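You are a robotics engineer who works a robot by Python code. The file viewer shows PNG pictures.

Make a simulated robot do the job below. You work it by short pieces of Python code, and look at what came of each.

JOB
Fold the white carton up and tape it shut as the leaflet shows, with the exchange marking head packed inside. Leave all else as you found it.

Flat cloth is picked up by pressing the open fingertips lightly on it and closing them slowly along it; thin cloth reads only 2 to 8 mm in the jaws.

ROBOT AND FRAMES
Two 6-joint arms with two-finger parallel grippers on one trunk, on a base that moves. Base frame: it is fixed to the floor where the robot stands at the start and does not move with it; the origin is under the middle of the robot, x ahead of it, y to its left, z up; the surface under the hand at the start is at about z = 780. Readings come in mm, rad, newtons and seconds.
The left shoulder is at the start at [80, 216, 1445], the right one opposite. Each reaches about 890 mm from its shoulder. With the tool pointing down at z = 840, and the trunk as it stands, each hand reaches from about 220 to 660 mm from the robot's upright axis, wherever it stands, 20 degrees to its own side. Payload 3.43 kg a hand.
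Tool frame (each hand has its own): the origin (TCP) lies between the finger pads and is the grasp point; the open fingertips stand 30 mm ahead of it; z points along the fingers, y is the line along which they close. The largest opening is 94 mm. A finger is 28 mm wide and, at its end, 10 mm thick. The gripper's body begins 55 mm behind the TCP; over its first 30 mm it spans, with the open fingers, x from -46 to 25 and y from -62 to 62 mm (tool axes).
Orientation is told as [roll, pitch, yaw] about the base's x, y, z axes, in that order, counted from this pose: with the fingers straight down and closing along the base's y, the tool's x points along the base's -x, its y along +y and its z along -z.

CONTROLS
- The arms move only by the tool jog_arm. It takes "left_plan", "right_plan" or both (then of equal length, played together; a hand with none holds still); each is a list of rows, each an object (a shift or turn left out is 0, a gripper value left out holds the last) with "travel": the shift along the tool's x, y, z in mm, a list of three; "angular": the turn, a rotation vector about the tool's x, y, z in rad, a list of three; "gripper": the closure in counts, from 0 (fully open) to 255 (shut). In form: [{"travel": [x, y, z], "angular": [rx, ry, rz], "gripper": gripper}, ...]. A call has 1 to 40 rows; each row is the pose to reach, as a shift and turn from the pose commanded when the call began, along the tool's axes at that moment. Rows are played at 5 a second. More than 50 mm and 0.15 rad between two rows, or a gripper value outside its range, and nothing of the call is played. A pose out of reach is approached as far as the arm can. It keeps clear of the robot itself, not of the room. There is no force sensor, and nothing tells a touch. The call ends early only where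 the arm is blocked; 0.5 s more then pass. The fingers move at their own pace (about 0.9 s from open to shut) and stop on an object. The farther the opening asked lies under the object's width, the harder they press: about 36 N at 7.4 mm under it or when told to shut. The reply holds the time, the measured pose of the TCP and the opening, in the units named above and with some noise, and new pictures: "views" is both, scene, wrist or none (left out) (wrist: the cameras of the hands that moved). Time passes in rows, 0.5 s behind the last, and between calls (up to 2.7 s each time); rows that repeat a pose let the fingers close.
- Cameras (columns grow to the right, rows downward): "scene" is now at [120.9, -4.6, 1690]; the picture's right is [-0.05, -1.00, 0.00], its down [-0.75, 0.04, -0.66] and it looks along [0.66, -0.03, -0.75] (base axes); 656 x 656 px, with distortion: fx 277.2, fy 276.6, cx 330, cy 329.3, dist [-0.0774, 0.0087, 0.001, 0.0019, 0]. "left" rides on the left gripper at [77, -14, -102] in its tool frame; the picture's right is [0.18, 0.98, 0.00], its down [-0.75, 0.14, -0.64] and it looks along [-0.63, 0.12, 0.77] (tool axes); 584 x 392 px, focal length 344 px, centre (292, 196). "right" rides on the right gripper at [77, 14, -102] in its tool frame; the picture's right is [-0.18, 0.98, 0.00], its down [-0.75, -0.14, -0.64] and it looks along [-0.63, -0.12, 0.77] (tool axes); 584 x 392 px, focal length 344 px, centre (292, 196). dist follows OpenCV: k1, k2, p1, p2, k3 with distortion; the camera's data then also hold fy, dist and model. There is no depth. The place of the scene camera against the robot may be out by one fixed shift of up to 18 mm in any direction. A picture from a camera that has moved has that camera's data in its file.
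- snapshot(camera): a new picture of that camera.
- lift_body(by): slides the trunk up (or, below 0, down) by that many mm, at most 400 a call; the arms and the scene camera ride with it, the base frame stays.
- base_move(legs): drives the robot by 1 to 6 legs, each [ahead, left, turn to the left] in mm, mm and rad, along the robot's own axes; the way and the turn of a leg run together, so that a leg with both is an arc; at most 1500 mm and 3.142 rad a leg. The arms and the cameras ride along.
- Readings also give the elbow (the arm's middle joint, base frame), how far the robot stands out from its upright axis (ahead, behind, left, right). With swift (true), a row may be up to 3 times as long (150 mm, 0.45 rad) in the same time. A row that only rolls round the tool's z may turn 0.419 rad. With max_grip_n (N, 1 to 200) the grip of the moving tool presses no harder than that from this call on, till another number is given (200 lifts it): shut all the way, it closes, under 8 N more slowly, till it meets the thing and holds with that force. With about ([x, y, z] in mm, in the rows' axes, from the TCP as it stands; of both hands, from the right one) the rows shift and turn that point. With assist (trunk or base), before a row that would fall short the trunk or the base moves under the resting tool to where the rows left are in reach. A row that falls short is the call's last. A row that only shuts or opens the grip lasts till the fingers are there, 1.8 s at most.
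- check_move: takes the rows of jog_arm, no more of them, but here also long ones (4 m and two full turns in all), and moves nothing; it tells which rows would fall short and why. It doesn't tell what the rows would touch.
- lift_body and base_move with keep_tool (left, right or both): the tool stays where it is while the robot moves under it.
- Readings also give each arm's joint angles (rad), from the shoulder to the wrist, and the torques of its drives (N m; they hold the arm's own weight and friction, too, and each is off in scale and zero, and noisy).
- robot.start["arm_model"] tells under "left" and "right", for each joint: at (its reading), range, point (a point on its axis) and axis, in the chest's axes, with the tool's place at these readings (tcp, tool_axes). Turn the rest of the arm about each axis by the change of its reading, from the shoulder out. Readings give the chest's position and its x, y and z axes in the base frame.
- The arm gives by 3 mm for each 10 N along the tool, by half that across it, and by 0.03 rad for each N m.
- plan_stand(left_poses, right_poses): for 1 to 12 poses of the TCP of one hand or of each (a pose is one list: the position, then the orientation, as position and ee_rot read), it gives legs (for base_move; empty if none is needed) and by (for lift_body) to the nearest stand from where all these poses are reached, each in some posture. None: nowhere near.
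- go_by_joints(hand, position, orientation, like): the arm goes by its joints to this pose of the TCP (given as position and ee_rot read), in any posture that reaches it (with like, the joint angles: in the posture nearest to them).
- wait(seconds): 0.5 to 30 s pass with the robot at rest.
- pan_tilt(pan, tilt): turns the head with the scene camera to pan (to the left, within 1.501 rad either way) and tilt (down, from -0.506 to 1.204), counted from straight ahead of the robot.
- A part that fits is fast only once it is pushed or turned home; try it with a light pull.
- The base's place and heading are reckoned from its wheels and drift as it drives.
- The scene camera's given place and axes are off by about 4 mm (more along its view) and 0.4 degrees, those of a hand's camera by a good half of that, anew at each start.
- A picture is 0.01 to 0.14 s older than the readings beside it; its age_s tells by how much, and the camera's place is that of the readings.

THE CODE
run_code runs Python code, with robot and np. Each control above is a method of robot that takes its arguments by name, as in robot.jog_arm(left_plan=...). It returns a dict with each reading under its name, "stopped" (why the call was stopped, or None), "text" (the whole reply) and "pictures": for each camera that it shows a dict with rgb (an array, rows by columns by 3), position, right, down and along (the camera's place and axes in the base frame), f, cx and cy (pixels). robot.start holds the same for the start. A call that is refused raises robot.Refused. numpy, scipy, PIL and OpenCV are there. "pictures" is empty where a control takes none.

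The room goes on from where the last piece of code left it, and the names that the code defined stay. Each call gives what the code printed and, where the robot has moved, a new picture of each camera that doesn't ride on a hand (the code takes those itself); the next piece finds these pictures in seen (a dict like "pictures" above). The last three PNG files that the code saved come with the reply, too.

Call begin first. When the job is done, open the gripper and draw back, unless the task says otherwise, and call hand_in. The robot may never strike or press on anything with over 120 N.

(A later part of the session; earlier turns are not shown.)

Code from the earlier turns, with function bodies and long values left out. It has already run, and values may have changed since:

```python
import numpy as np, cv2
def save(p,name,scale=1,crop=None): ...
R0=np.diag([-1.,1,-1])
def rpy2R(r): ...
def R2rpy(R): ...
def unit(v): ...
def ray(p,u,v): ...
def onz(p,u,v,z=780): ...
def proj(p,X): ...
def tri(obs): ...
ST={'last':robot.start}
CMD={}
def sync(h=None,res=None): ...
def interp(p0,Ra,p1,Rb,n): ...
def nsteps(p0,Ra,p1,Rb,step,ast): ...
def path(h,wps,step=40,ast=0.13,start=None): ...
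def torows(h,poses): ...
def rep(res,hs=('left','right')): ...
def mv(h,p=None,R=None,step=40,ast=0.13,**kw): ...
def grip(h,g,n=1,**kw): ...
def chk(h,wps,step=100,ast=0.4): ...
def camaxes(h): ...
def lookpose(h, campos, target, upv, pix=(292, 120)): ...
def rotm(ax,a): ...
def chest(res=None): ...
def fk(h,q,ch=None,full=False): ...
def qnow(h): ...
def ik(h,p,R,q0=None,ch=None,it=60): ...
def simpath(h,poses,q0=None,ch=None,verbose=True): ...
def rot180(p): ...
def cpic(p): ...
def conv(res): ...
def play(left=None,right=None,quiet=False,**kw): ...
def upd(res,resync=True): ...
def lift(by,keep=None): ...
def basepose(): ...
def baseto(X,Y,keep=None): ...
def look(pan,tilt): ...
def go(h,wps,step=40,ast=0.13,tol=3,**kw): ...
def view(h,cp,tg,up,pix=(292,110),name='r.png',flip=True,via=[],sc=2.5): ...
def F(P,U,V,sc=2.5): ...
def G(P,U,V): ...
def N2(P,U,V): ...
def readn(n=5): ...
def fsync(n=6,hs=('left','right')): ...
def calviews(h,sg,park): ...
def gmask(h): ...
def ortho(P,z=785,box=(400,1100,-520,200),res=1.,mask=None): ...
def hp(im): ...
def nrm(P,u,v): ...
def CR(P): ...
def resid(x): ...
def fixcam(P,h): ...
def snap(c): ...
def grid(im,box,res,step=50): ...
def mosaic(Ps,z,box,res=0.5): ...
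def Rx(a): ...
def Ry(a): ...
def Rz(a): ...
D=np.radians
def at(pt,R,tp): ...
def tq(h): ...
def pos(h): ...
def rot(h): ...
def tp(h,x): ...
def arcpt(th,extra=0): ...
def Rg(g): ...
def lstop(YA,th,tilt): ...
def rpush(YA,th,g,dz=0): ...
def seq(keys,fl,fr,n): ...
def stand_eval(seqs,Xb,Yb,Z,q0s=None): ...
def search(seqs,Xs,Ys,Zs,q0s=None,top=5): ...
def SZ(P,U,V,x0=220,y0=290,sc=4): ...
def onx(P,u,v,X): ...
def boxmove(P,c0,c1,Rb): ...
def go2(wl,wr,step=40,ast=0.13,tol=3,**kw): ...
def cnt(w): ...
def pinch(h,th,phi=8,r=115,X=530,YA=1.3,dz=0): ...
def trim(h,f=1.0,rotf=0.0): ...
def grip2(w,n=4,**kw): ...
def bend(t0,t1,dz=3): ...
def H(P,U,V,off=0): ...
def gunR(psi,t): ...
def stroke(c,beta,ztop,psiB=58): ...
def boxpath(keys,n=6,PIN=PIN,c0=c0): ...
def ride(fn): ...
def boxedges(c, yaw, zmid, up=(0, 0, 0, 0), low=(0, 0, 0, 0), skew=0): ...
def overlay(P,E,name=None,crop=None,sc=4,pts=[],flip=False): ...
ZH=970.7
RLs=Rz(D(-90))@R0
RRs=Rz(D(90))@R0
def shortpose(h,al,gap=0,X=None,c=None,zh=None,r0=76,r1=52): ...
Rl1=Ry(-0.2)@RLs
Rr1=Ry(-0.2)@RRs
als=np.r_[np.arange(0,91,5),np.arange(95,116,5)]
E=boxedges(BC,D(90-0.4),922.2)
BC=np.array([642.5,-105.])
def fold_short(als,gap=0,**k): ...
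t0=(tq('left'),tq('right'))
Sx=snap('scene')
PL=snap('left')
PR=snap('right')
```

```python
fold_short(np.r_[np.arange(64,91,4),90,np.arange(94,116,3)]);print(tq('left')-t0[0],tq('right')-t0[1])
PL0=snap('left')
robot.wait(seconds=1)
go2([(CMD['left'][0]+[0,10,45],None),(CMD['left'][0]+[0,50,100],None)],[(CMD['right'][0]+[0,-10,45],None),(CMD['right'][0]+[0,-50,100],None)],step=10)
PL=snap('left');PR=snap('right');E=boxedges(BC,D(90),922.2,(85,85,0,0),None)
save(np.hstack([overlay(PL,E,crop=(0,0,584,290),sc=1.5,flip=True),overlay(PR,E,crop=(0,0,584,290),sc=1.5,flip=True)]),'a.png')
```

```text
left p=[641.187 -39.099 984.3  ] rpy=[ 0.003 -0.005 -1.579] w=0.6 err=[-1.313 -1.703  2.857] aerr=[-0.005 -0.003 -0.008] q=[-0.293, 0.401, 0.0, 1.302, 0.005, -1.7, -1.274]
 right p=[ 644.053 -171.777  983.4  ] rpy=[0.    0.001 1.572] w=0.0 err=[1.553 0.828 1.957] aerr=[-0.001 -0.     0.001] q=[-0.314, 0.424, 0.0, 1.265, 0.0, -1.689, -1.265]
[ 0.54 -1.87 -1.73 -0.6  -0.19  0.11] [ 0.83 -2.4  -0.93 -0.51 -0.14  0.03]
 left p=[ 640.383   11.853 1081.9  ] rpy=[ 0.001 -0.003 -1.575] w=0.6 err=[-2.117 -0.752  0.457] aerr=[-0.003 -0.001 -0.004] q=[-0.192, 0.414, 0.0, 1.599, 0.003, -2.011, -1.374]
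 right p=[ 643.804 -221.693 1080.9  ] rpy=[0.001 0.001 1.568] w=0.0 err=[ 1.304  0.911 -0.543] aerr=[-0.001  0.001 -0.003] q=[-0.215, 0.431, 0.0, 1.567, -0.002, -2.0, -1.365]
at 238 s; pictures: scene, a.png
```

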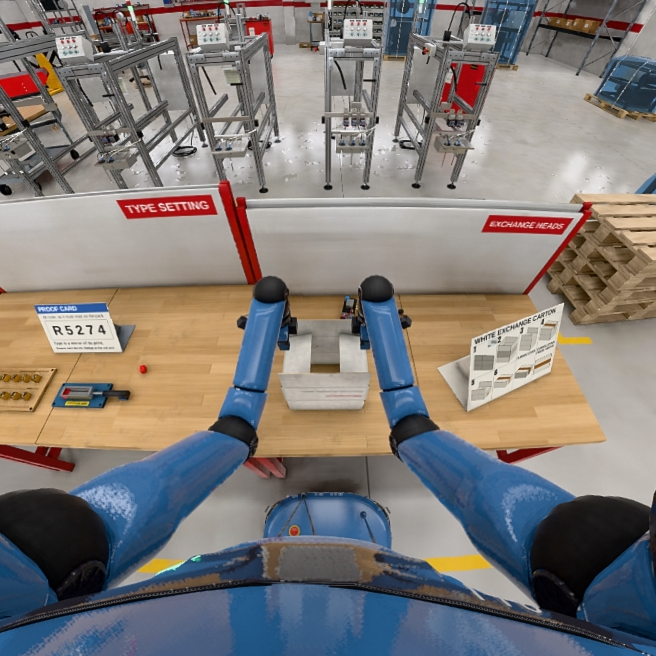

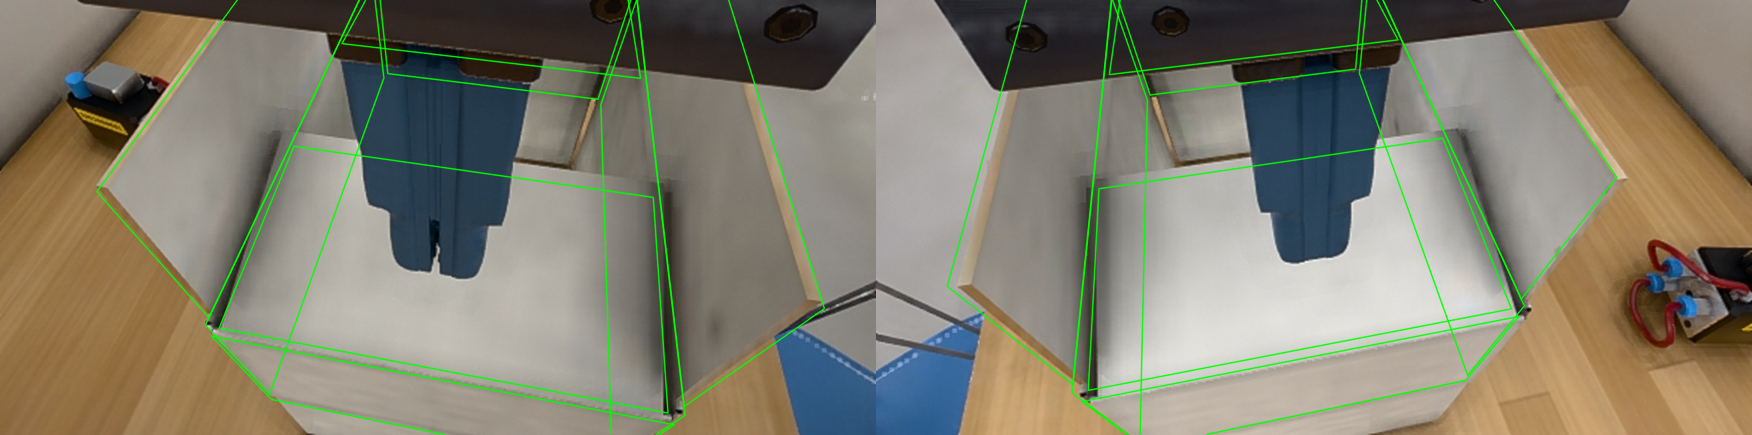

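```python
def fitflap(P,uvs,k):
    best=[]
    for a in np.arange(40,130,0.5):
        q=boxedges(BC,D(90),922.2,(a,a,0,0),None)[2*k+1][2:];pr=proj(P,q);best.append((min(np.abs(pr-uvs).sum(),np.abs(pr[::-1]-uvs).sum()),a))
    return min(best)
def FC(U,V,off=0): return (584-(U-off)/1.5,290-V/1.5)
print(fitflap(PL,np.array([FC(278,131),FC(668,183)]),0),fitflap(PR,np.array([FC(1088,175,876),FC(1463,127,876)]),1))
go2([shortpose('left',70,8)],[shortpose('right',70,8)],step=15,quiet=True)
fold_short(np.r_[np.arange(74,91,4),90,np.arange(94,128,3)]);print(tq('left')-t0[0],tq('right')-t0[1])
PL0=snap('left')
go2([(CMD['left'][0]+[0,0,55],None),(CMD['left'][0]+[0,40,105],None)],[(CMD['right'][0]+[0,0,55],None),(CMD['right'][0]+[0,-40,105],None)],step=10)
PL=snap('left');PR=snap('right');E=boxedges(BC,D(90),922.2,(87,87,0,0),None)
save(np.hstack([overlay(PL,E,crop=(0,0,584,290),sc=1.5,flip=True),overlay(PR,E,crop=(0,0,584,290),sc=1.5,flip=True)]),'a.png')
```

```text
(np.float64(5.4506401668340345), np.float64(73.5)) (np.float64(9.952294336152931), np.float64(74.5))
 left p=[641.627 -33.29  974.6  ] rpy=[ 0.003 -0.007 -1.576] w=0.6 err=[-0.873 -0.956  2.798] aerr=[-0.007 -0.003 -0.005] q=[-0.283, 0.396, 0.0, 1.279, 0.007, -1.672, -1.285]
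 right p=[ 642.969 -177.293  972.   ] rpy=[ 0.001 -0.002  1.569] w=0.0 err=[0.469 0.372 0.198] aerr=[ 0.002  0.001 -0.002] q=[-0.302, 0.419, 0.0, 1.243, 0.002, -1.662, -1.276]
[ 1.66 -1.98 -1.44 -0.85 -0.25  0.06] [ 2.2  -2.13 -0.8  -0.94 -0.23  0.02]
 left p=[ 641.75     7.602 1077.3  ] rpy=[ 0.    -0.004 -1.578] w=0.6 err=[-0.75  -0.064  0.498] aerr=[-0.004  0.    -0.007] q=[-0.202, 0.412, 0.0, 1.587, 0.003, -1.997, -1.363]
 right p=[ 643.093 -218.049 1076.7  ] rpy=[0.002 0.001 1.569] w=0.0 err=[ 0.593 -0.384 -0.102] aerr=[-0.001  0.002 -0.002] q=[-0.223, 0.431, 0.0, 1.555, -0.002, -1.988, -1.356]
at 247 s; pictures: scene, a.png
```

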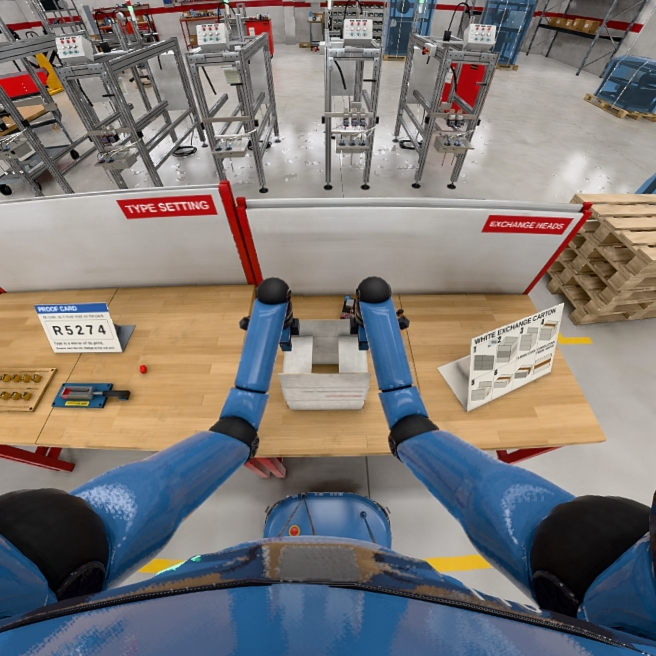

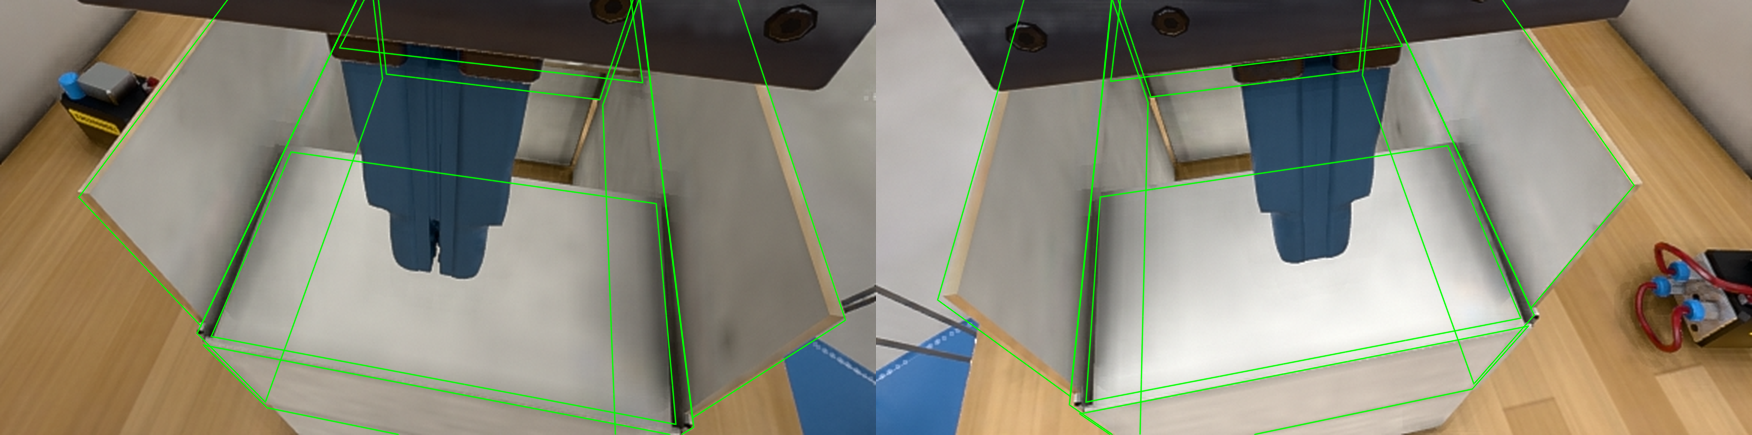

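```python
def yawpose(h,yaw,c,off,z,sgn=1,tilt=0):
    # sgn=+1: left hand on the far flap, box turns to the left
    s_=1 if h=='left' else -1
    loc=np.array([s_*sgn*91.5,s_*off,0]);R=Rz(D(-90*sgn))@Ry(-D(tilt))@R0
    return (np.array([c[0],c[1],z])+Rz(D(yaw))@loc,Rz(D(yaw))@R)
for Xb in (40,65,85):
  for off in (40,70):
    for z in (1030,):
      ch=(np.array([Xb,-105,1503.]),Rz(-0.01));print(Xb,off,z)
      for h in ('left','right'):
        ps=[yawpose(h,y,BC,off,z) for y in np.arange(0,91,10)];q,_,_=ik(h,*ps[0],np.array([-0.2,0.4,1.5,0,-1.9,-1.4 if h=='left' else 1.7]),ch)
        w=simpath(h,ps,q,ch)
```

```text
40 40 1030
left: n=10 worst=1336.4 margin=0.00 jump=3.17 qend=[-0.238  0.413  1.45  -2.862  1.863 -2.894]
right: n=10 worst=0.0 margin=0.13 jump=0.21 qend=[-0.228  0.689  0.959  0.    -1.649  0.218]
40 70 1030
left: n=10 worst=0.0 margin=0.12 jump=0.39 qend=[-0.257  0.333  1.549  0.    -1.882  0.267]
right: n=10 worst=0.0 margin=0.11 jump=0.21 qend=[-0.217  0.829  0.698  0.    -1.527  0.207]
65 40 1030
left: n=10 worst=0.0 margin=0.13 jump=0.19 qend=[-0.254  0.347  1.528  0.    -1.876  0.264]
right: n=10 worst=0.0 margin=0.10 jump=0.21 qend=[-0.237  0.598  1.121  0.    -1.719  0.227]
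65 70 1030
left: n=10 worst=0.0 margin=0.09 jump=0.21 qend=[-0.272  0.268  1.644  0.    -1.912  0.282]
right: n=10 worst=0.0 margin=0.08 jump=0.22 qend=[-0.226  0.709  0.923  0.    -1.632  0.216]
85 40 1030
left: n=10 worst=0.0 margin=0.11 jump=0.20 qend=[-0.266  0.294  1.607  0.    -1.901  0.276]
right: n=10 worst=0.0 margin=0.08 jump=0.22 qend=[-0.246  0.533  1.232  0.    -1.766  0.236]
85 70 1030
left: n=10 worst=0.0 margin=0.07 jump=0.21 qend=[-0.285  0.216  1.716  0.    -1.933  0.295]
right: n=10 worst=0.0 margin=0.07 jump=0.22 qend=[-0.233  0.633  1.06   0.    -1.693  0.223]
at 247 s; pictures: none, as the robot has not moved
```

```python
BC=np.array([643.,-105.])
go2([([642,75,1060],None),([700,75,1040],None),yawpose('left',0,BC,180,1032)],[([642,-300,1060],None),([600,-320,1040],Rz(0)@R0),yawpose('right',0,BC,190,1032)],step=25,quiet=True)
grip2(40,3,quiet=True)
go2([yawpose('left',0,BC,55,1032)],[yawpose('right',0,BC,55,1032)],step=15)
PL=snap('left');PR=snap('right');save(np.hstack([rot180(PL),rot180(PR)]),'b.png',1.2)
```

```text
left p=[ 732.585  -51.41  1033.2  ] rpy=[-0.001 -0.003 -1.578] w=39.3 err=[-1.915 -1.41   1.2  ] aerr=[-0.003  0.001 -0.007] q=[-0.267, 0.721, 0.0, 0.913, 0.002, -1.634, -1.3]
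 right p=[ 553.597 -157.656 1031.7  ] rpy=[-0.004 -0.005 -1.569] w=40.0 err=[ 2.097  2.344 -0.3  ] aerr=[-0.005  0.004  0.002] q=[-0.408, 0.213, 0.0, 1.733, -0.002, -1.951, 1.969]
at 257 s; pictures: scene, b.png
```

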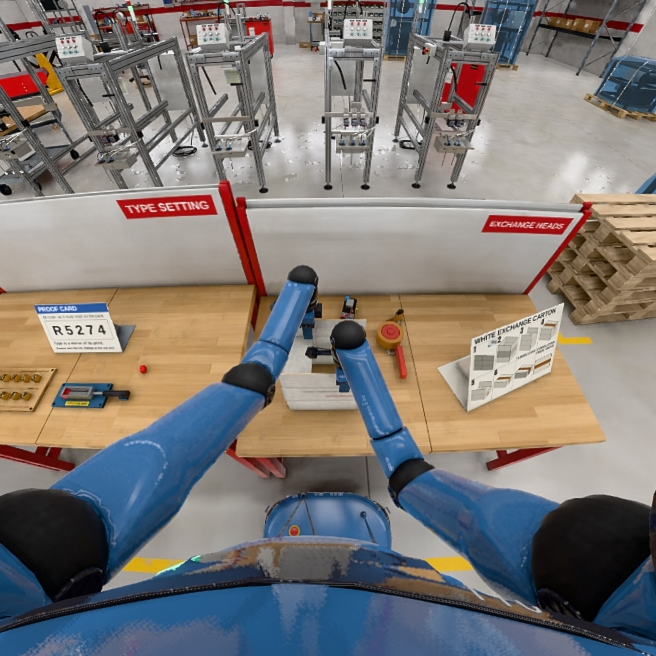

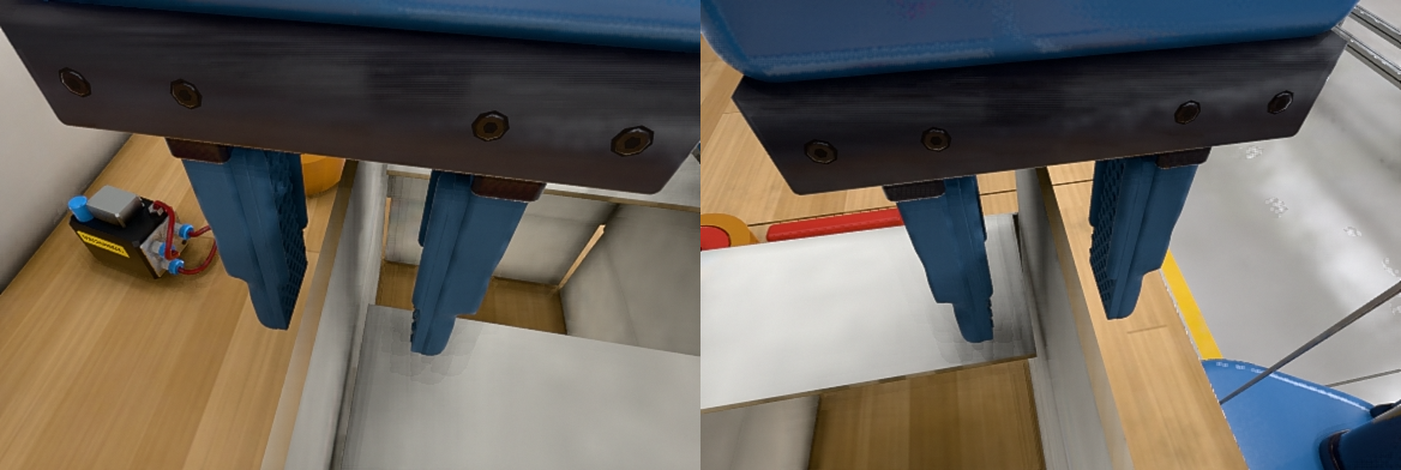

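```python
trim('left',0.6);trim('right',0.6)
go2([yawpose('left',0,BC,55,1032)],[yawpose('right',0,BC,55,1032)],quiet=True)
grip2(0,5,max_grip_n=25)
ks=[(0,1036),(0,1041)]+[(y,1041) for y in np.arange(4,91,4.3)]+[(90,1041),(90,1037),(90,1034),(90,1032)]
L=[yawpose('left',y,BC,55,z) for y,z in ks];R_=[yawpose('right',y,BC,55,z) for y,z in ks]
simpath('left',L);simpath('right',R_);play(left=L,right=R_)
grip2(40,4,quiet=True)
Sx=snap('scene');overlay(Sx,boxedges(BC,0,922.2,(83,83,0,0)),'a.png',(240,290,410,440),5)
```

```text
left p=[ 735.368  -49.72  1031.5  ] rpy=[ 0.005 -0.004 -1.571] w=6.9 err=[ 0.868  0.28  -0.5  ] aerr=[-0.004 -0.005 -0.   ] q=[-0.265, 0.724, 0.0, 0.908, 0.002, -1.628, -1.297]
 right p=[ 551.936 -160.506 1033.7  ] rpy=[-0.005 -0.003 -1.568] w=6.9 err=[ 0.436 -0.506  1.7  ] aerr=[-0.003  0.005  0.003] q=[-0.403, 0.209, 0.0, 1.737, 0.0, -1.951, 1.963]
left: n=27 worst=0.0 margin=0.05 jump=0.09 qend=[-0.276  0.255  1.674 -0.    -1.929  0.286]
right: n=27 worst=0.0 margin=0.03 jump=0.09 qend=[-0.239  0.578  1.167  0.    -1.745  0.23 ]
 left p=[ 587.491  -13.173 1033.5  ] rpy=[-0.004 -0.001 -0.008] w=6.9 err=[-0.509  0.327  1.5  ] aerr=[-0.004 -0.001 -0.008] q=[-0.274, 0.251, 0.0, 1.679, 0.005, -1.929, 0.278]
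 right p=[ 698.88  -196.677 1032.1  ] rpy=[ 0.001  0.    -0.003] w=6.9 err=[ 0.88  -0.177  0.1  ] aerr=[ 0.001 -0.    -0.003] q=[-0.237, 0.578, 0.0, 1.168, 0.002, -1.745, 0.23]
at 268 s; pictures: scene, a.png
```

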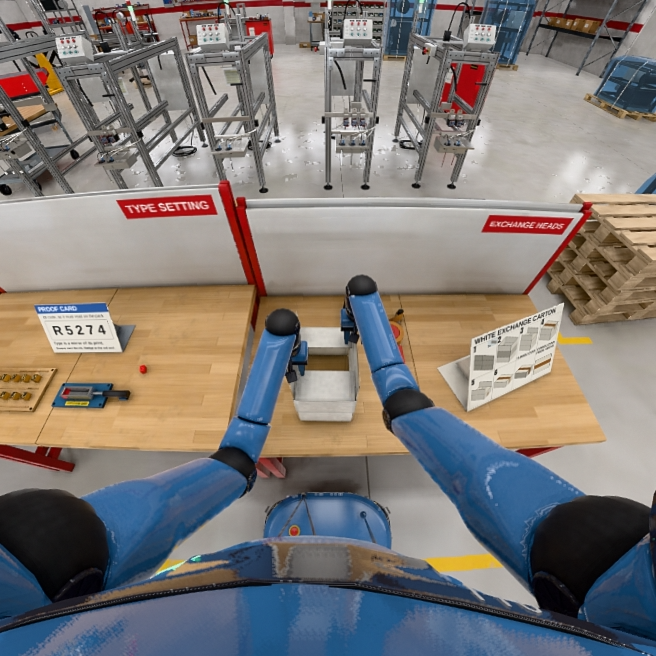

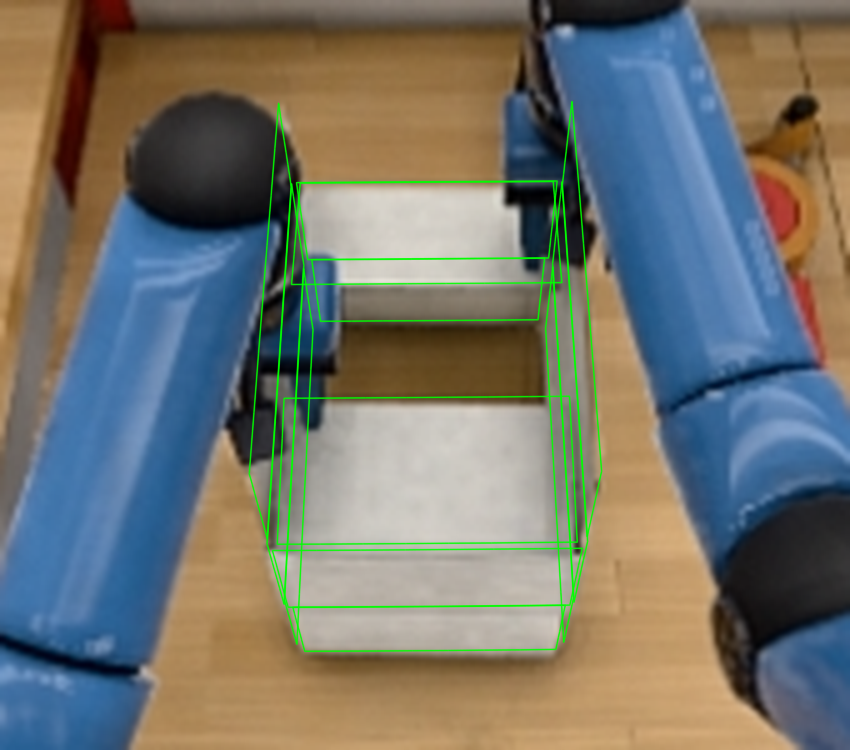

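```python
ZL=973.7
def longpose(h,al,gap=0,r=62,c=None,zh=None,tilt=40,X=None):
    c=BC if c is None else c;zh=ZL if zh is None else zh
    sg=1 if h=='left' else -1;R=Rx(-sg*D(tilt))@(RLs if h=='left' else RRs);inn=np.array([0,-sg,0.]);Z=np.array([0,0,1.]);a=D(al)
    hinge=np.array([X or c[0],c[1]+sg*90,zh]);d=inn*np.sin(a)+Z*np.cos(a);m=-inn*np.cos(a)+Z*np.sin(a)
    off=14*abs(R[:,0]@m)
    return at(hinge+d*r+m*(3+gap+off),R,[0,0,30])
Rp=rpy2R([0,-0.45,0])
go2([([595,-13.5,1075],rpy2R([0,-0.25,0])),([600,-13.5,1115],Rp),([610,70,1115],Rp)],[([698,-196.5,1075],rpy2R([0,-0.25,0])),([690,-196.5,1115],Rp),([640,-280,1115],Rp)],step=15,quiet=True)
grip2(0,4,quiet=True)
go2([longpose('left',0,50)],[longpose('right',0,50)],step=25,quiet=True)
go2([longpose('left',0,12)],[longpose('right',0,12)],step=15)
PL=snap('left');PR=snap('right');E=boxedges(BC,0,922.2,(83,83,0,0))
save(np.hstack([overlay(PL,E,crop=(0,0,584,290),sc=1.5,flip=True),overlay(PR,E,crop=(0,0,584,290),sc=1.5,flip=True)]),'a.png')
for h in ('left','right'): simpath(h,[longpose(h,a) for a in np.arange(0,95,5)])
```

```text
left p=[ 643.396   30.451 1058.3  ] rpy=[ 0.004 -0.698 -1.577] w=0.3 err=[ 0.396  0.443 -0.381] aerr=[ 0.    -0.003 -0.004] q=[0.119, 0.356, 0.0, 1.461, 0.723, -1.827, -1.499]
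 right p=[ 641.996 -241.162 1058.2  ] rpy=[ 0.004 -0.698  1.567] w=0.1 err=[-1.004 -1.154 -0.481] aerr=[-0.     0.003 -0.001] q=[0.098, 0.365, 0.0, 1.445, 0.721, -1.822, -1.492]
left: n=19 worst=0.0 margin=0.19 jump=0.03 qend=[-0.066  0.342  1.324  0.696 -1.595 -1.452]
right: n=19 worst=0.0 margin=0.20 jump=0.03 qend=[-0.087  0.354  1.305  0.696 -1.589 -1.454]
at 278 s; pictures: scene, a.png
```

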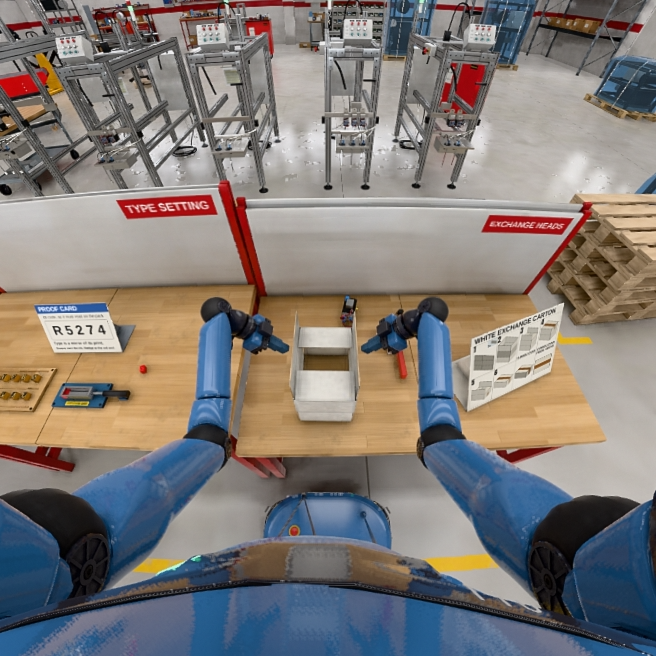

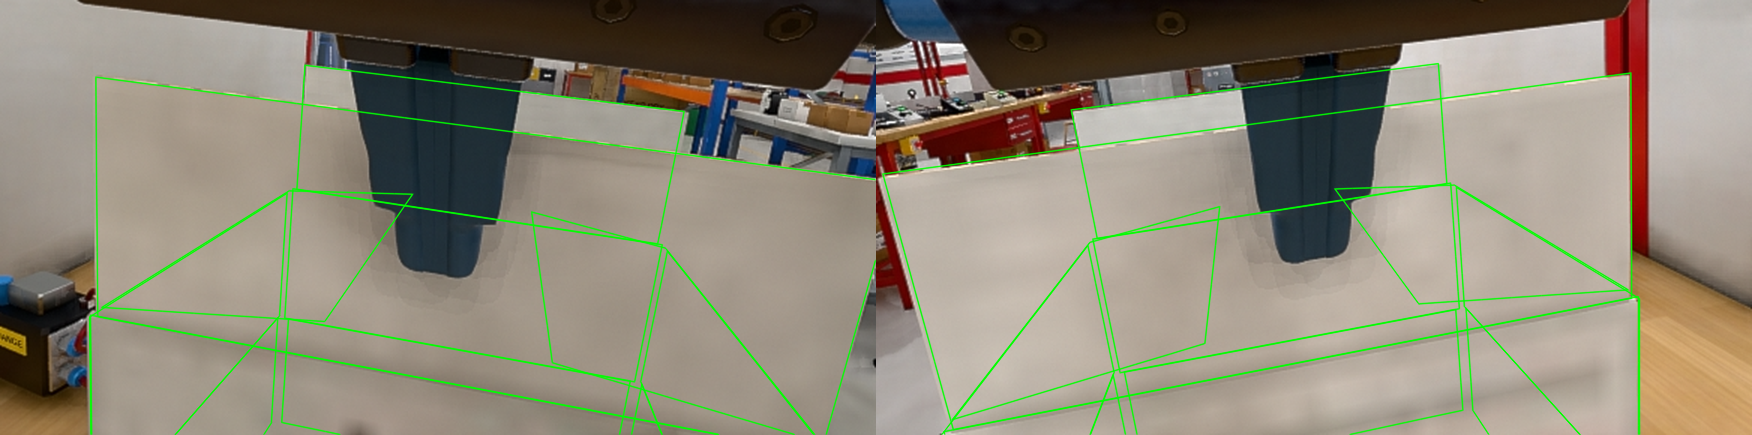

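```python
def jac(h):
    P,R,pts,axs=fk(h,qnow(h),None,True);return P,R,pts,axs
def force(h,dt,tool_pt=(0,0,30)):
    # force that the hand puts on the thing at tool_pt, from a change of the torques
    P,R,pts,axs=jac(h);X=P+R@np.array(tool_pt,float);J=np.array([np.cross(a,(X-p)/1000) for a,p in zip(axs,pts)]);w=1/np.array([.7,.7,.5,.07,.1,.06])
    return np.linalg.lstsq(J*w[:,None],dt*w,rcond=None)[0]
def fold_long(als,gap=0,quiet=False,**k):
    return play(left=[longpose('left',a,gap,**k) for a in als],right=[longpose('right',a,gap,**k) for a in als],quiet=quiet)
go2([longpose('left',0,2)],[longpose('right',0,2)],step=5,quiet=True)
t0={h:tq(h) for h in CMD}
for als in (np.arange(0,41,3),np.arange(43,80,3),[82,84],[86,88],[90],[92]):
    fold_long(als,quiet=True);fs=[force(h,tq(h)-t0[h]) for h in ('left','right')]
    print(als[-1],fs,[pos(h)-CMD[h][0] for h in ('left','right')])
    if max(np.linalg.norm(f) for f in fs)>14: break
PL=snap('left');PR=snap('right');E=boxedges(BC,0,922.2,(90,90,90,90))
save(np.hstack([overlay(PL,E,crop=(0,0,584,290),sc=1.5,flip=True),overlay(PR,E,crop=(0,0,584,290),sc=1.5,flip=True)]),'a.png')
save(snap('scene'),'b.png',5,(240,290,410,440))
```

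```text
STOPPED stopped in row 14 (left hand): the arm was blocked; the commanded pose is now the measured one ['stopped in row 14 (left hand): the arm was blocked; the commanded pose is now the measured one']
 left p=[ 645.955   -3.723 1059.1  ] rpy=[ 0.009 -0.665 -1.567] w=0.3 err=[0. 0. 0.] aerr=[0. 0. 0.] q=[0.037, 0.351, 0.0, 1.477, 0.682, -1.777, -1.426]
 right p=[ 645.081 -207.276 1057.8  ] rpy=[-0.005 -0.662  1.553] w=0.1 err=[0. 0. 0.] aerr=[0. 0. 0.] q=[0.014, 0.36, 0.0, 1.464, 0.677, -1.77, -1.417]
Traceback (most recent call last):
  File "code56", line 13, in <module>
    fold_long(als,quiet=True);fs=[force(h,tq(h)-t0[h]) for h in ('left','right')]
    ~~~~~~~~~^^^^^^^^^^^^^^^^
  File "code56", line 9, in fold_long
    return play(left=[longpose('left',a,gap,**k) for a in als],right=[longpose('right',a,gap,**k) for a in als],quiet=quiet)
  File "code11", line 35, in play
    rep(res,P.keys());ST['ok']=False;raise RuntimeError('move ended early')
                                     ^^^^^^^^^^^^^^^^^^^^^^^^^^^^^^^^^^^^^^
RuntimeError: move ended early
at 282 s; pictures: scene
```

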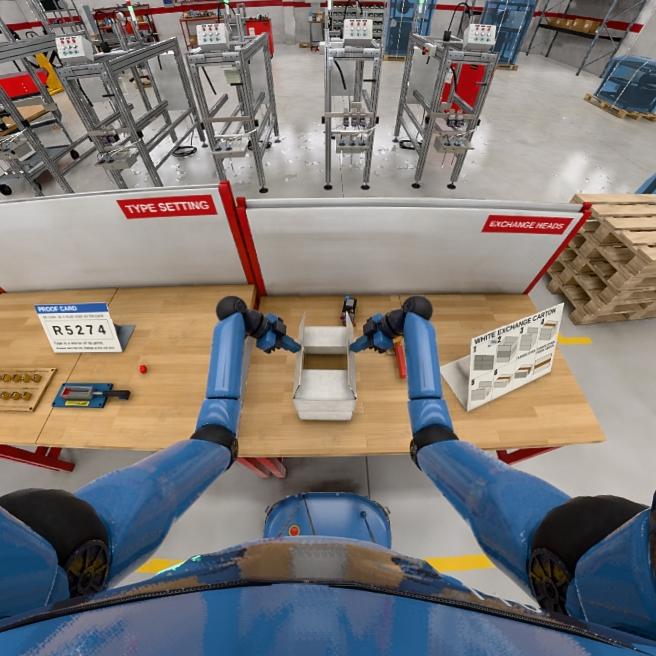

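```python
print([force(h,tq(h)-t0[h]) for h in ('left','right')]);print(ST['last']['text'][:200])
PL0=snap('left');Sx0=snap('scene')
go2([longpose('left',0,25)],[longpose('right',0,25)],step=8)
PL=snap('left');PR=snap('right');E=boxedges(BC,0,922.2,(83,83,0,0))
save(np.hstack([overlay(PL,E,crop=(0,0,584,290),sc=1.5,flip=True),overlay(PR,E,crop=(0,0,584,290),sc=1.5,flip=True)]),'a.png')
save(np.hstack([overlay(Sx0,[],crop=(270,300,380,430),sc=6),overlay(snap('scene'),[],crop=(270,300,380,430),sc=6)]),'b.png')
```

```text
[array([ 0.053, -8.585, -2.689]), array([ 0.222,  8.771, -2.628])]
time_s: 282.2
left_position: [621.3, 176.8, 1059.1]
left_ee_rot: [0.009, -0.665, -1.284]
left_width: 0.3
left_joint angles: [0.037, 0.351, 0.0, 1.477, 0.682, -1.777, -1.426]
left_joint torques: [-2.89
 left p=[ 641.377   39.265 1055.8  ] rpy=[ 0.001 -0.706 -1.57 ] w=0.3 err=[-1.623 -3.743 -2.881] aerr=[-0.008 -0.001  0.001] q=[0.14, 0.351, 0.0, 1.452, 0.728, -1.829, -1.515]
 right p=[ 642.546 -249.654 1055.9  ] rpy=[ 0.003 -0.702  1.566] w=0.1 err=[-0.454  3.354 -2.781] aerr=[ 0.004  0.002 -0.003] q=[0.117, 0.367, 0.0, 1.433, 0.724, -1.826, -1.513]
at 284 s; pictures: scene, a.png, b.png
```

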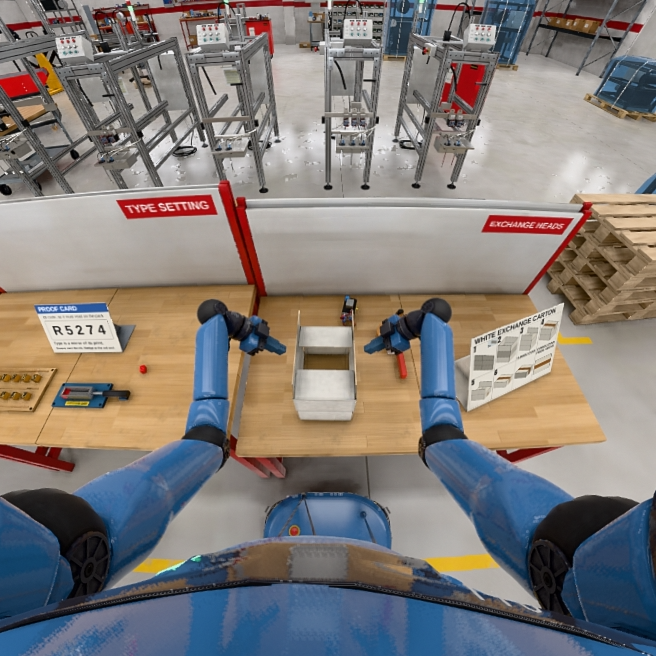

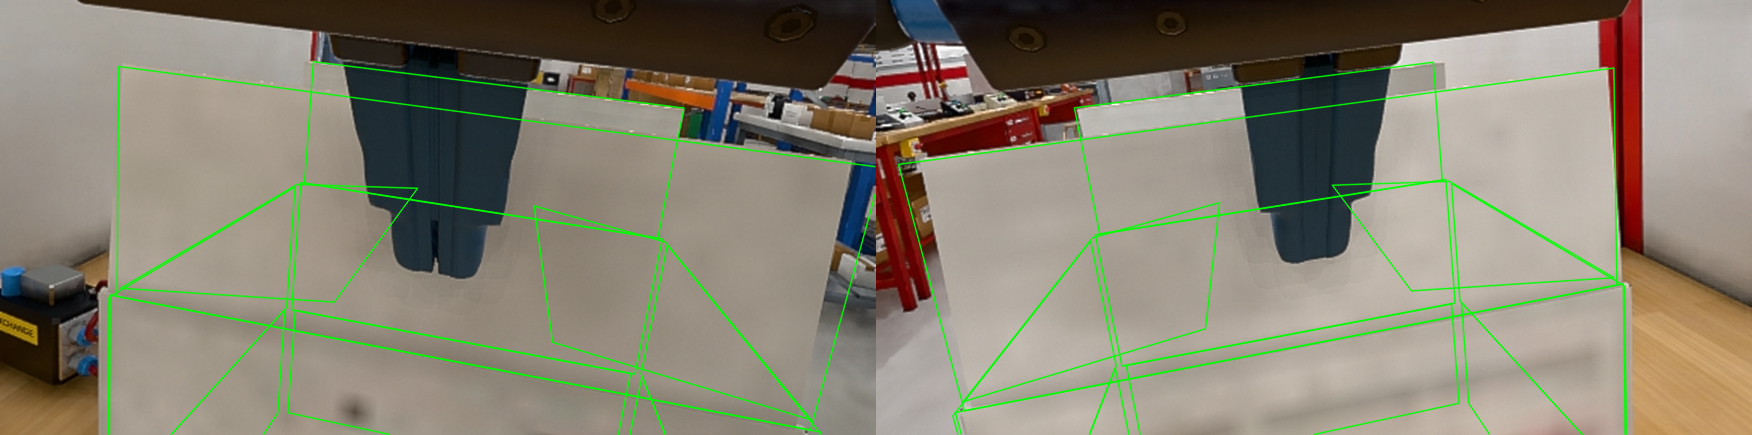

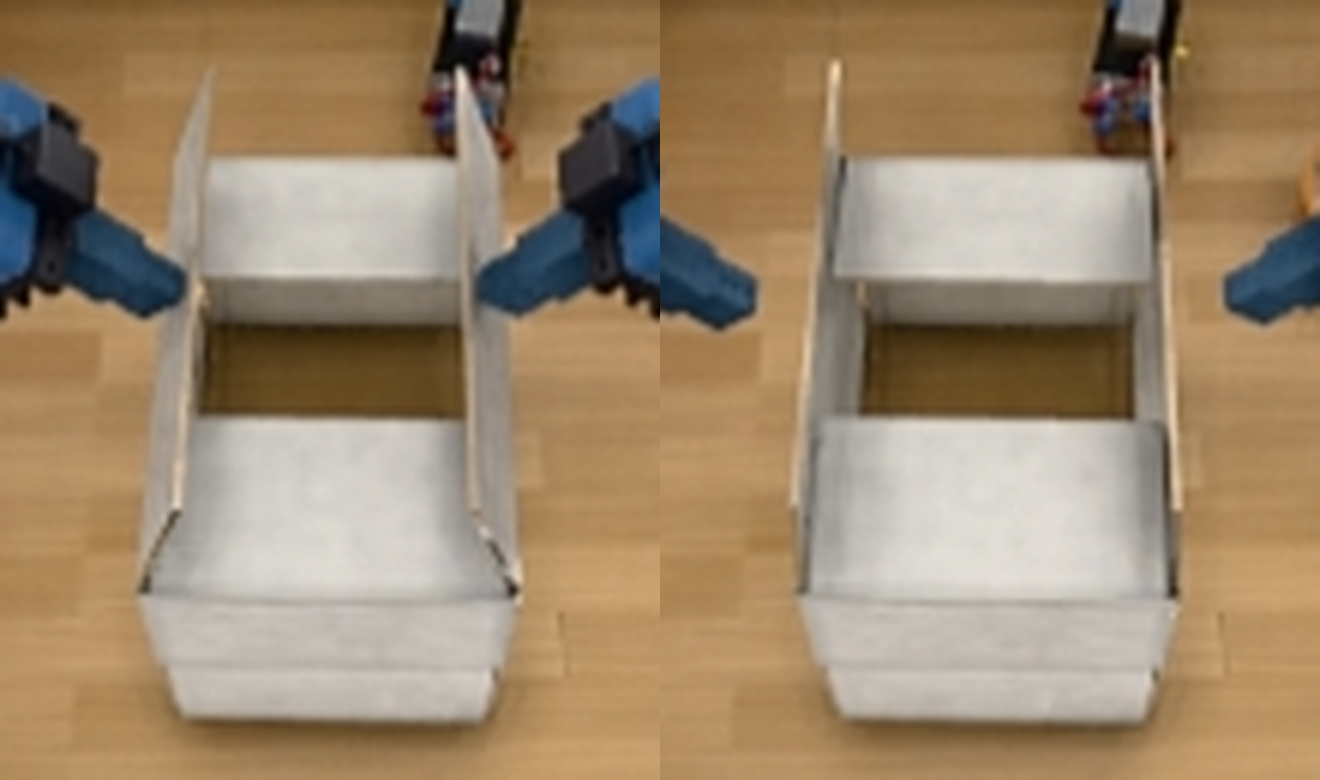

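```python
trim('left',1,1);trim('right',1,1)
BC=np.array([645.,-105.])
def endpose(end,al,gap=0,r=54,c=None,zh=None,pitch=0):
    c=BC if c is None else c;zh=ZH if zh is None else zh
    inn=np.array([-end,0,0.]);Z=np.array([0,0,1.]);a=D(al);R=Ry(-D(pitch))@R0
    hinge=np.array([c[0]+end*130,c[1],zh]);d=inn*np.sin(a)+Z*np.cos(a);m=-inn*np.cos(a)+Z*np.sin(a)
    return at(hinge+d*r+m*(3+gap),R,[-14*end,0,30])
go2([(CMD['left'][0]+[0,60,40],None)],[(CMD['right'][0]+[0,-40,40],None)],quiet=True)
go('right',[([690,-260,1125],rpy2R([0,-0.4,0])),([705,-105,1120],rpy2R([0,-0.35,0])),([707,-105,1060],R0),endpose(1,83,10)],step=25)
P1=snap('right');t0['right']=tq('right')
play(right=[endpose(1,a) for a in np.arange(83,138,3)]+[endpose(1,137)]*3);print(force('right',tq('right')-t0['right']))
P2=snap('right')
go('right',[endpose(1,110,5),endpose(1,83,10)],step=10)
P3=snap('right')
save(np.hstack([overlay(P,boxedges(BC,0,922.2,(a,a,0,0),None),crop=(50,0,534,290),sc=1.2,flip=True) for P,a in ((P1,83),(P2,137),(P3,90))]),'a.png')
```

```text
right p=[ 708.159 -104.606 1018.9  ] rpy=[-0.003  0.001 -0.001] w=0.1 err=[-0.828  0.394 -1.284] aerr=[-0.003  0.001 -0.001] q=[-0.391, 0.728, 0.0, 0.864, -0.002, -1.592, 0.38]
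 right p=[ 721.078 -103.155  965.7  ] rpy=[ 0.001 -0.002  0.001] w=0.1 err=[-0.9    1.845  2.447] aerr=[ 0.001 -0.002  0.001] q=[-0.382, 0.939, 0.0, 0.269, 0.0, -1.206, 0.372]
[ 0.324 -0.841 -2.732]
 right p=[ 709.786 -103.308 1021.1  ] rpy=[ 0.001 -0.002  0.001] w=0.1 err=[0.799 1.692 0.916] aerr=[ 0.001 -0.002  0.001] q=[-0.389, 0.728, 0.0, 0.864, -0.002, -1.59, 0.379]
at 297 s; pictures: scene, a.png
```

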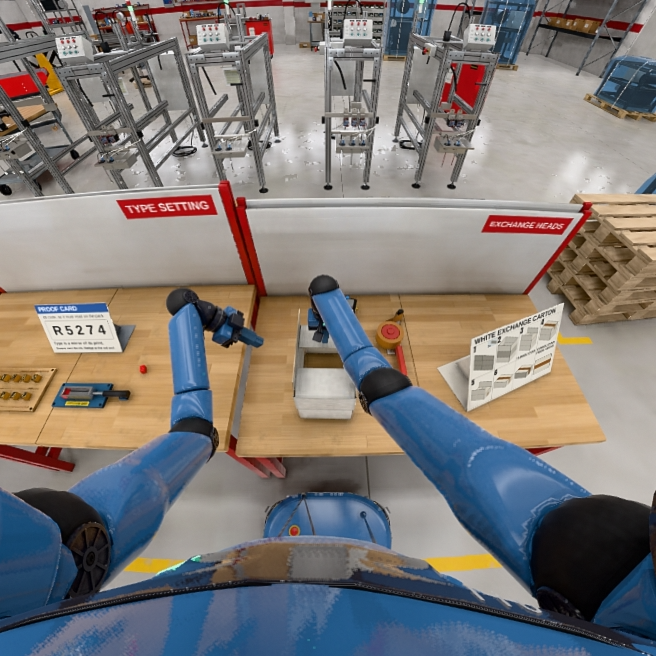

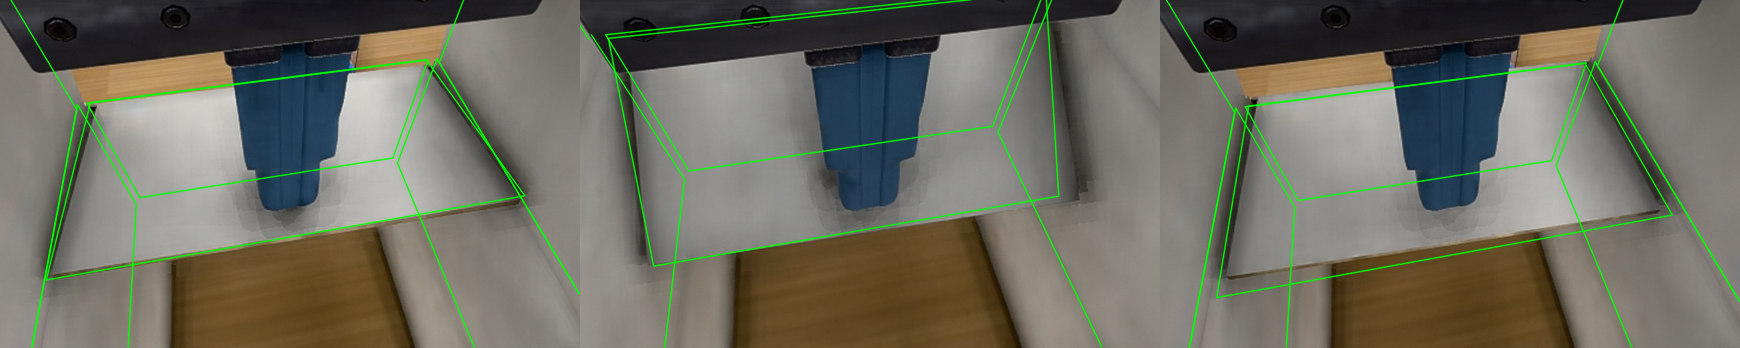

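```python
save(rot180(P3),'a.png',2.5);save(snap('scene'),'b.png',6,(270,300,380,430))
```

```text
at 297 s; pictures: a.png, b.png
```

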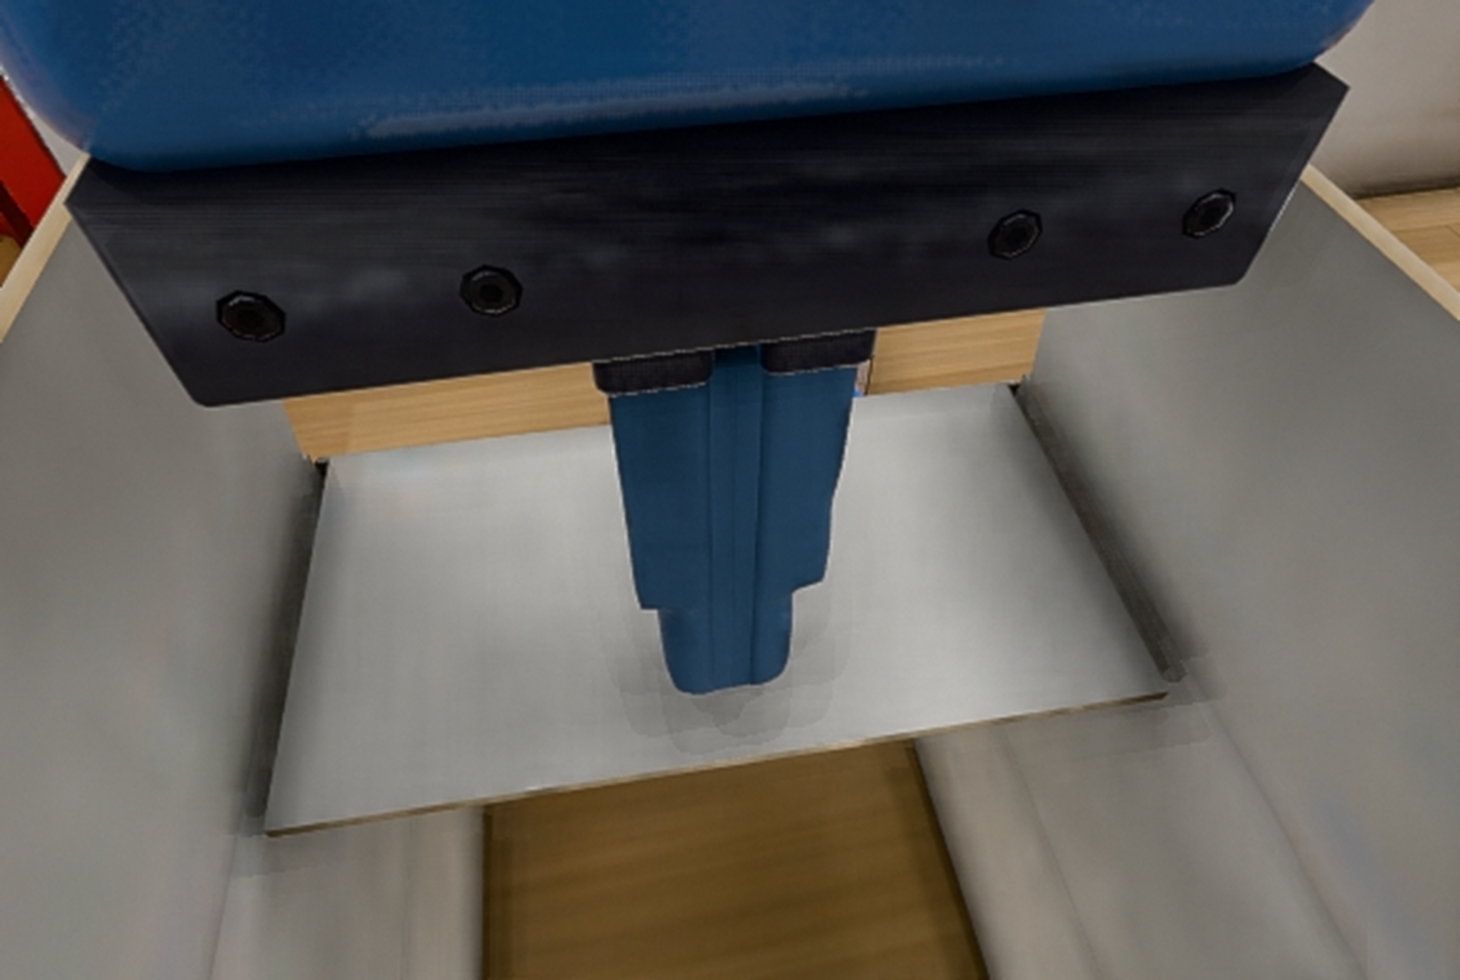

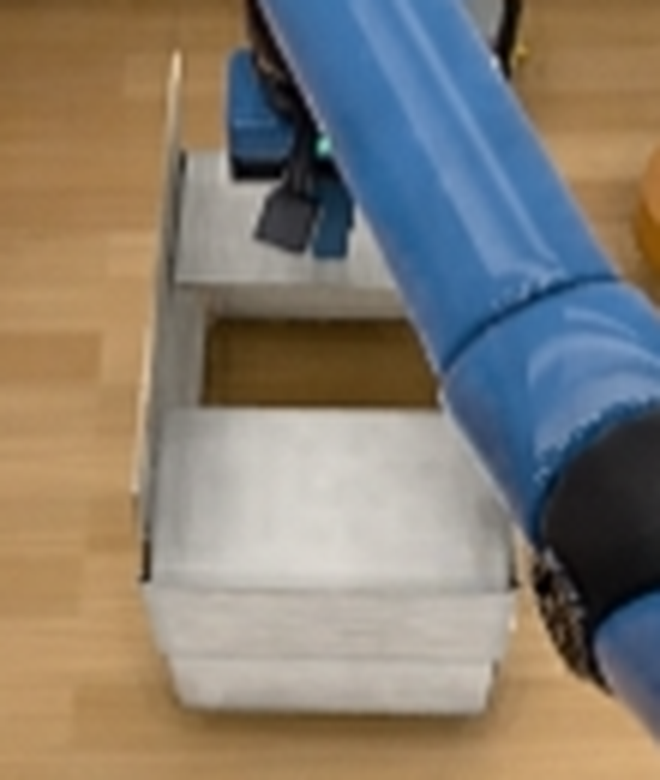

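```python
def edge_by_width(o1,o2,w):
    # two ends of a level edge of known length: find its height
    zs=np.arange(780,1100,0.25);d=[abs(np.linalg.norm(onz(*o1,z)-onz(*o2,z))-w) for z in zs];z=zs[int(np.argmin(d))];return onz(*o1,z),onz(*o2,z)
print(onz(*F(P3,329,458),973.7),onz(*F(P3,1007,383),973.7))
print(edge_by_width(F(P3,266,831),F(P3,1166,692),174),edge_by_width(F(P3,329,458),F(P3,1007,383),174))
for z in (966,970,974,978): print(z,onz(*F(P3,266,831),z),onz(*F(P3,1166,692),z))
```

```text
[780.701 -21.209 973.7  ] [ 776.972 -191.22   973.7  ]
(array([694.669, -17.517, 967.75 ]), array([ 690.719, -191.571,  967.75 ])) (array([784.156, -19.682, 970.25 ]), array([ 780.344, -193.528,  970.25 ]))
966 [695.409 -16.73  966.   ] [ 691.415 -192.702  966.   ]
970 [693.719 -18.528 970.   ] [ 689.825 -190.117  970.   ]
974 [692.028 -20.325 974.   ] [ 688.234 -187.532  974.   ]
978 [690.338 -22.123 978.   ] [ 686.643 -184.947  978.   ]
at 297 s; pictures: none, as the robot has not moved
```

```python
BC=np.array([648.8,-103.3])
go('right',[([640,-102,1025],None),endpose(-1,83,10)],step=20)
t0['right']=tq('right')
play(right=[endpose(-1,a) for a in np.arange(83,138,3)]+[endpose(-1,137)]*3);print(force('right',tq('right')-t0['right']))
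go('right',[endpose(-1,110,5),endpose(-1,83,10)],step=10)
go('right',[([620,-102,1040],None)],step=15)
P3=snap('right');save(rot180(P3),'a.png',2)
go('right',[([560,-102,1050],rpy2R([0,-0.15,0]))],step=15)
P4=snap('right');save(rot180(P4),'b.png',2)
```

```text
right p=[ 586.057 -101.903 1020.8  ] rpy=[ 0.002 -0.001 -0.003] w=0.1 err=[1.244 1.397 0.616] aerr=[ 0.002 -0.001 -0.003] q=[-0.49, 0.351, 0.0, 1.497, -0.002, -1.845, 0.48]
 right p=[ 573.409 -101.349  966.2  ] rpy=[-0.002 -0.001  0.002] w=0.1 err=[1.587 1.951 2.947] aerr=[-0.002 -0.001  0.002] q=[-0.503, 0.304, 0.0, 1.393, -0.002, -1.696, 0.492]
[-1.562  0.021 -4.82 ]
 right p=[ 586.209 -101.739 1020.9  ] rpy=[-0.001 -0.001  0.002] w=0.1 err=[1.396 1.561 0.716] aerr=[-0.001 -0.001  0.002] q=[-0.49, 0.349, 0.0, 1.499, -0.002, -1.848, 0.48]
 right p=[ 620.999  -99.567 1040.9  ] rpy=[-0.002 -0.001  0.002] w=0.1 err=[0.999 2.433 0.9  ] aerr=[-0.002 -0.001  0.002] q=[-0.459, 0.452, 0.0, 1.401, 0.0, -1.855, 0.449]
 right p=[ 560.497 -101.343 1050.   ] rpy=[-0.003 -0.146  0.002] w=0.1 err=[ 0.497  0.657 -0.   ] aerr=[-0.003  0.004  0.002] q=[-0.552, 0.237, 0.0, 1.747, -0.08, -1.859, 0.515]
at 308 s; pictures: scene, a.png, b.png
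```

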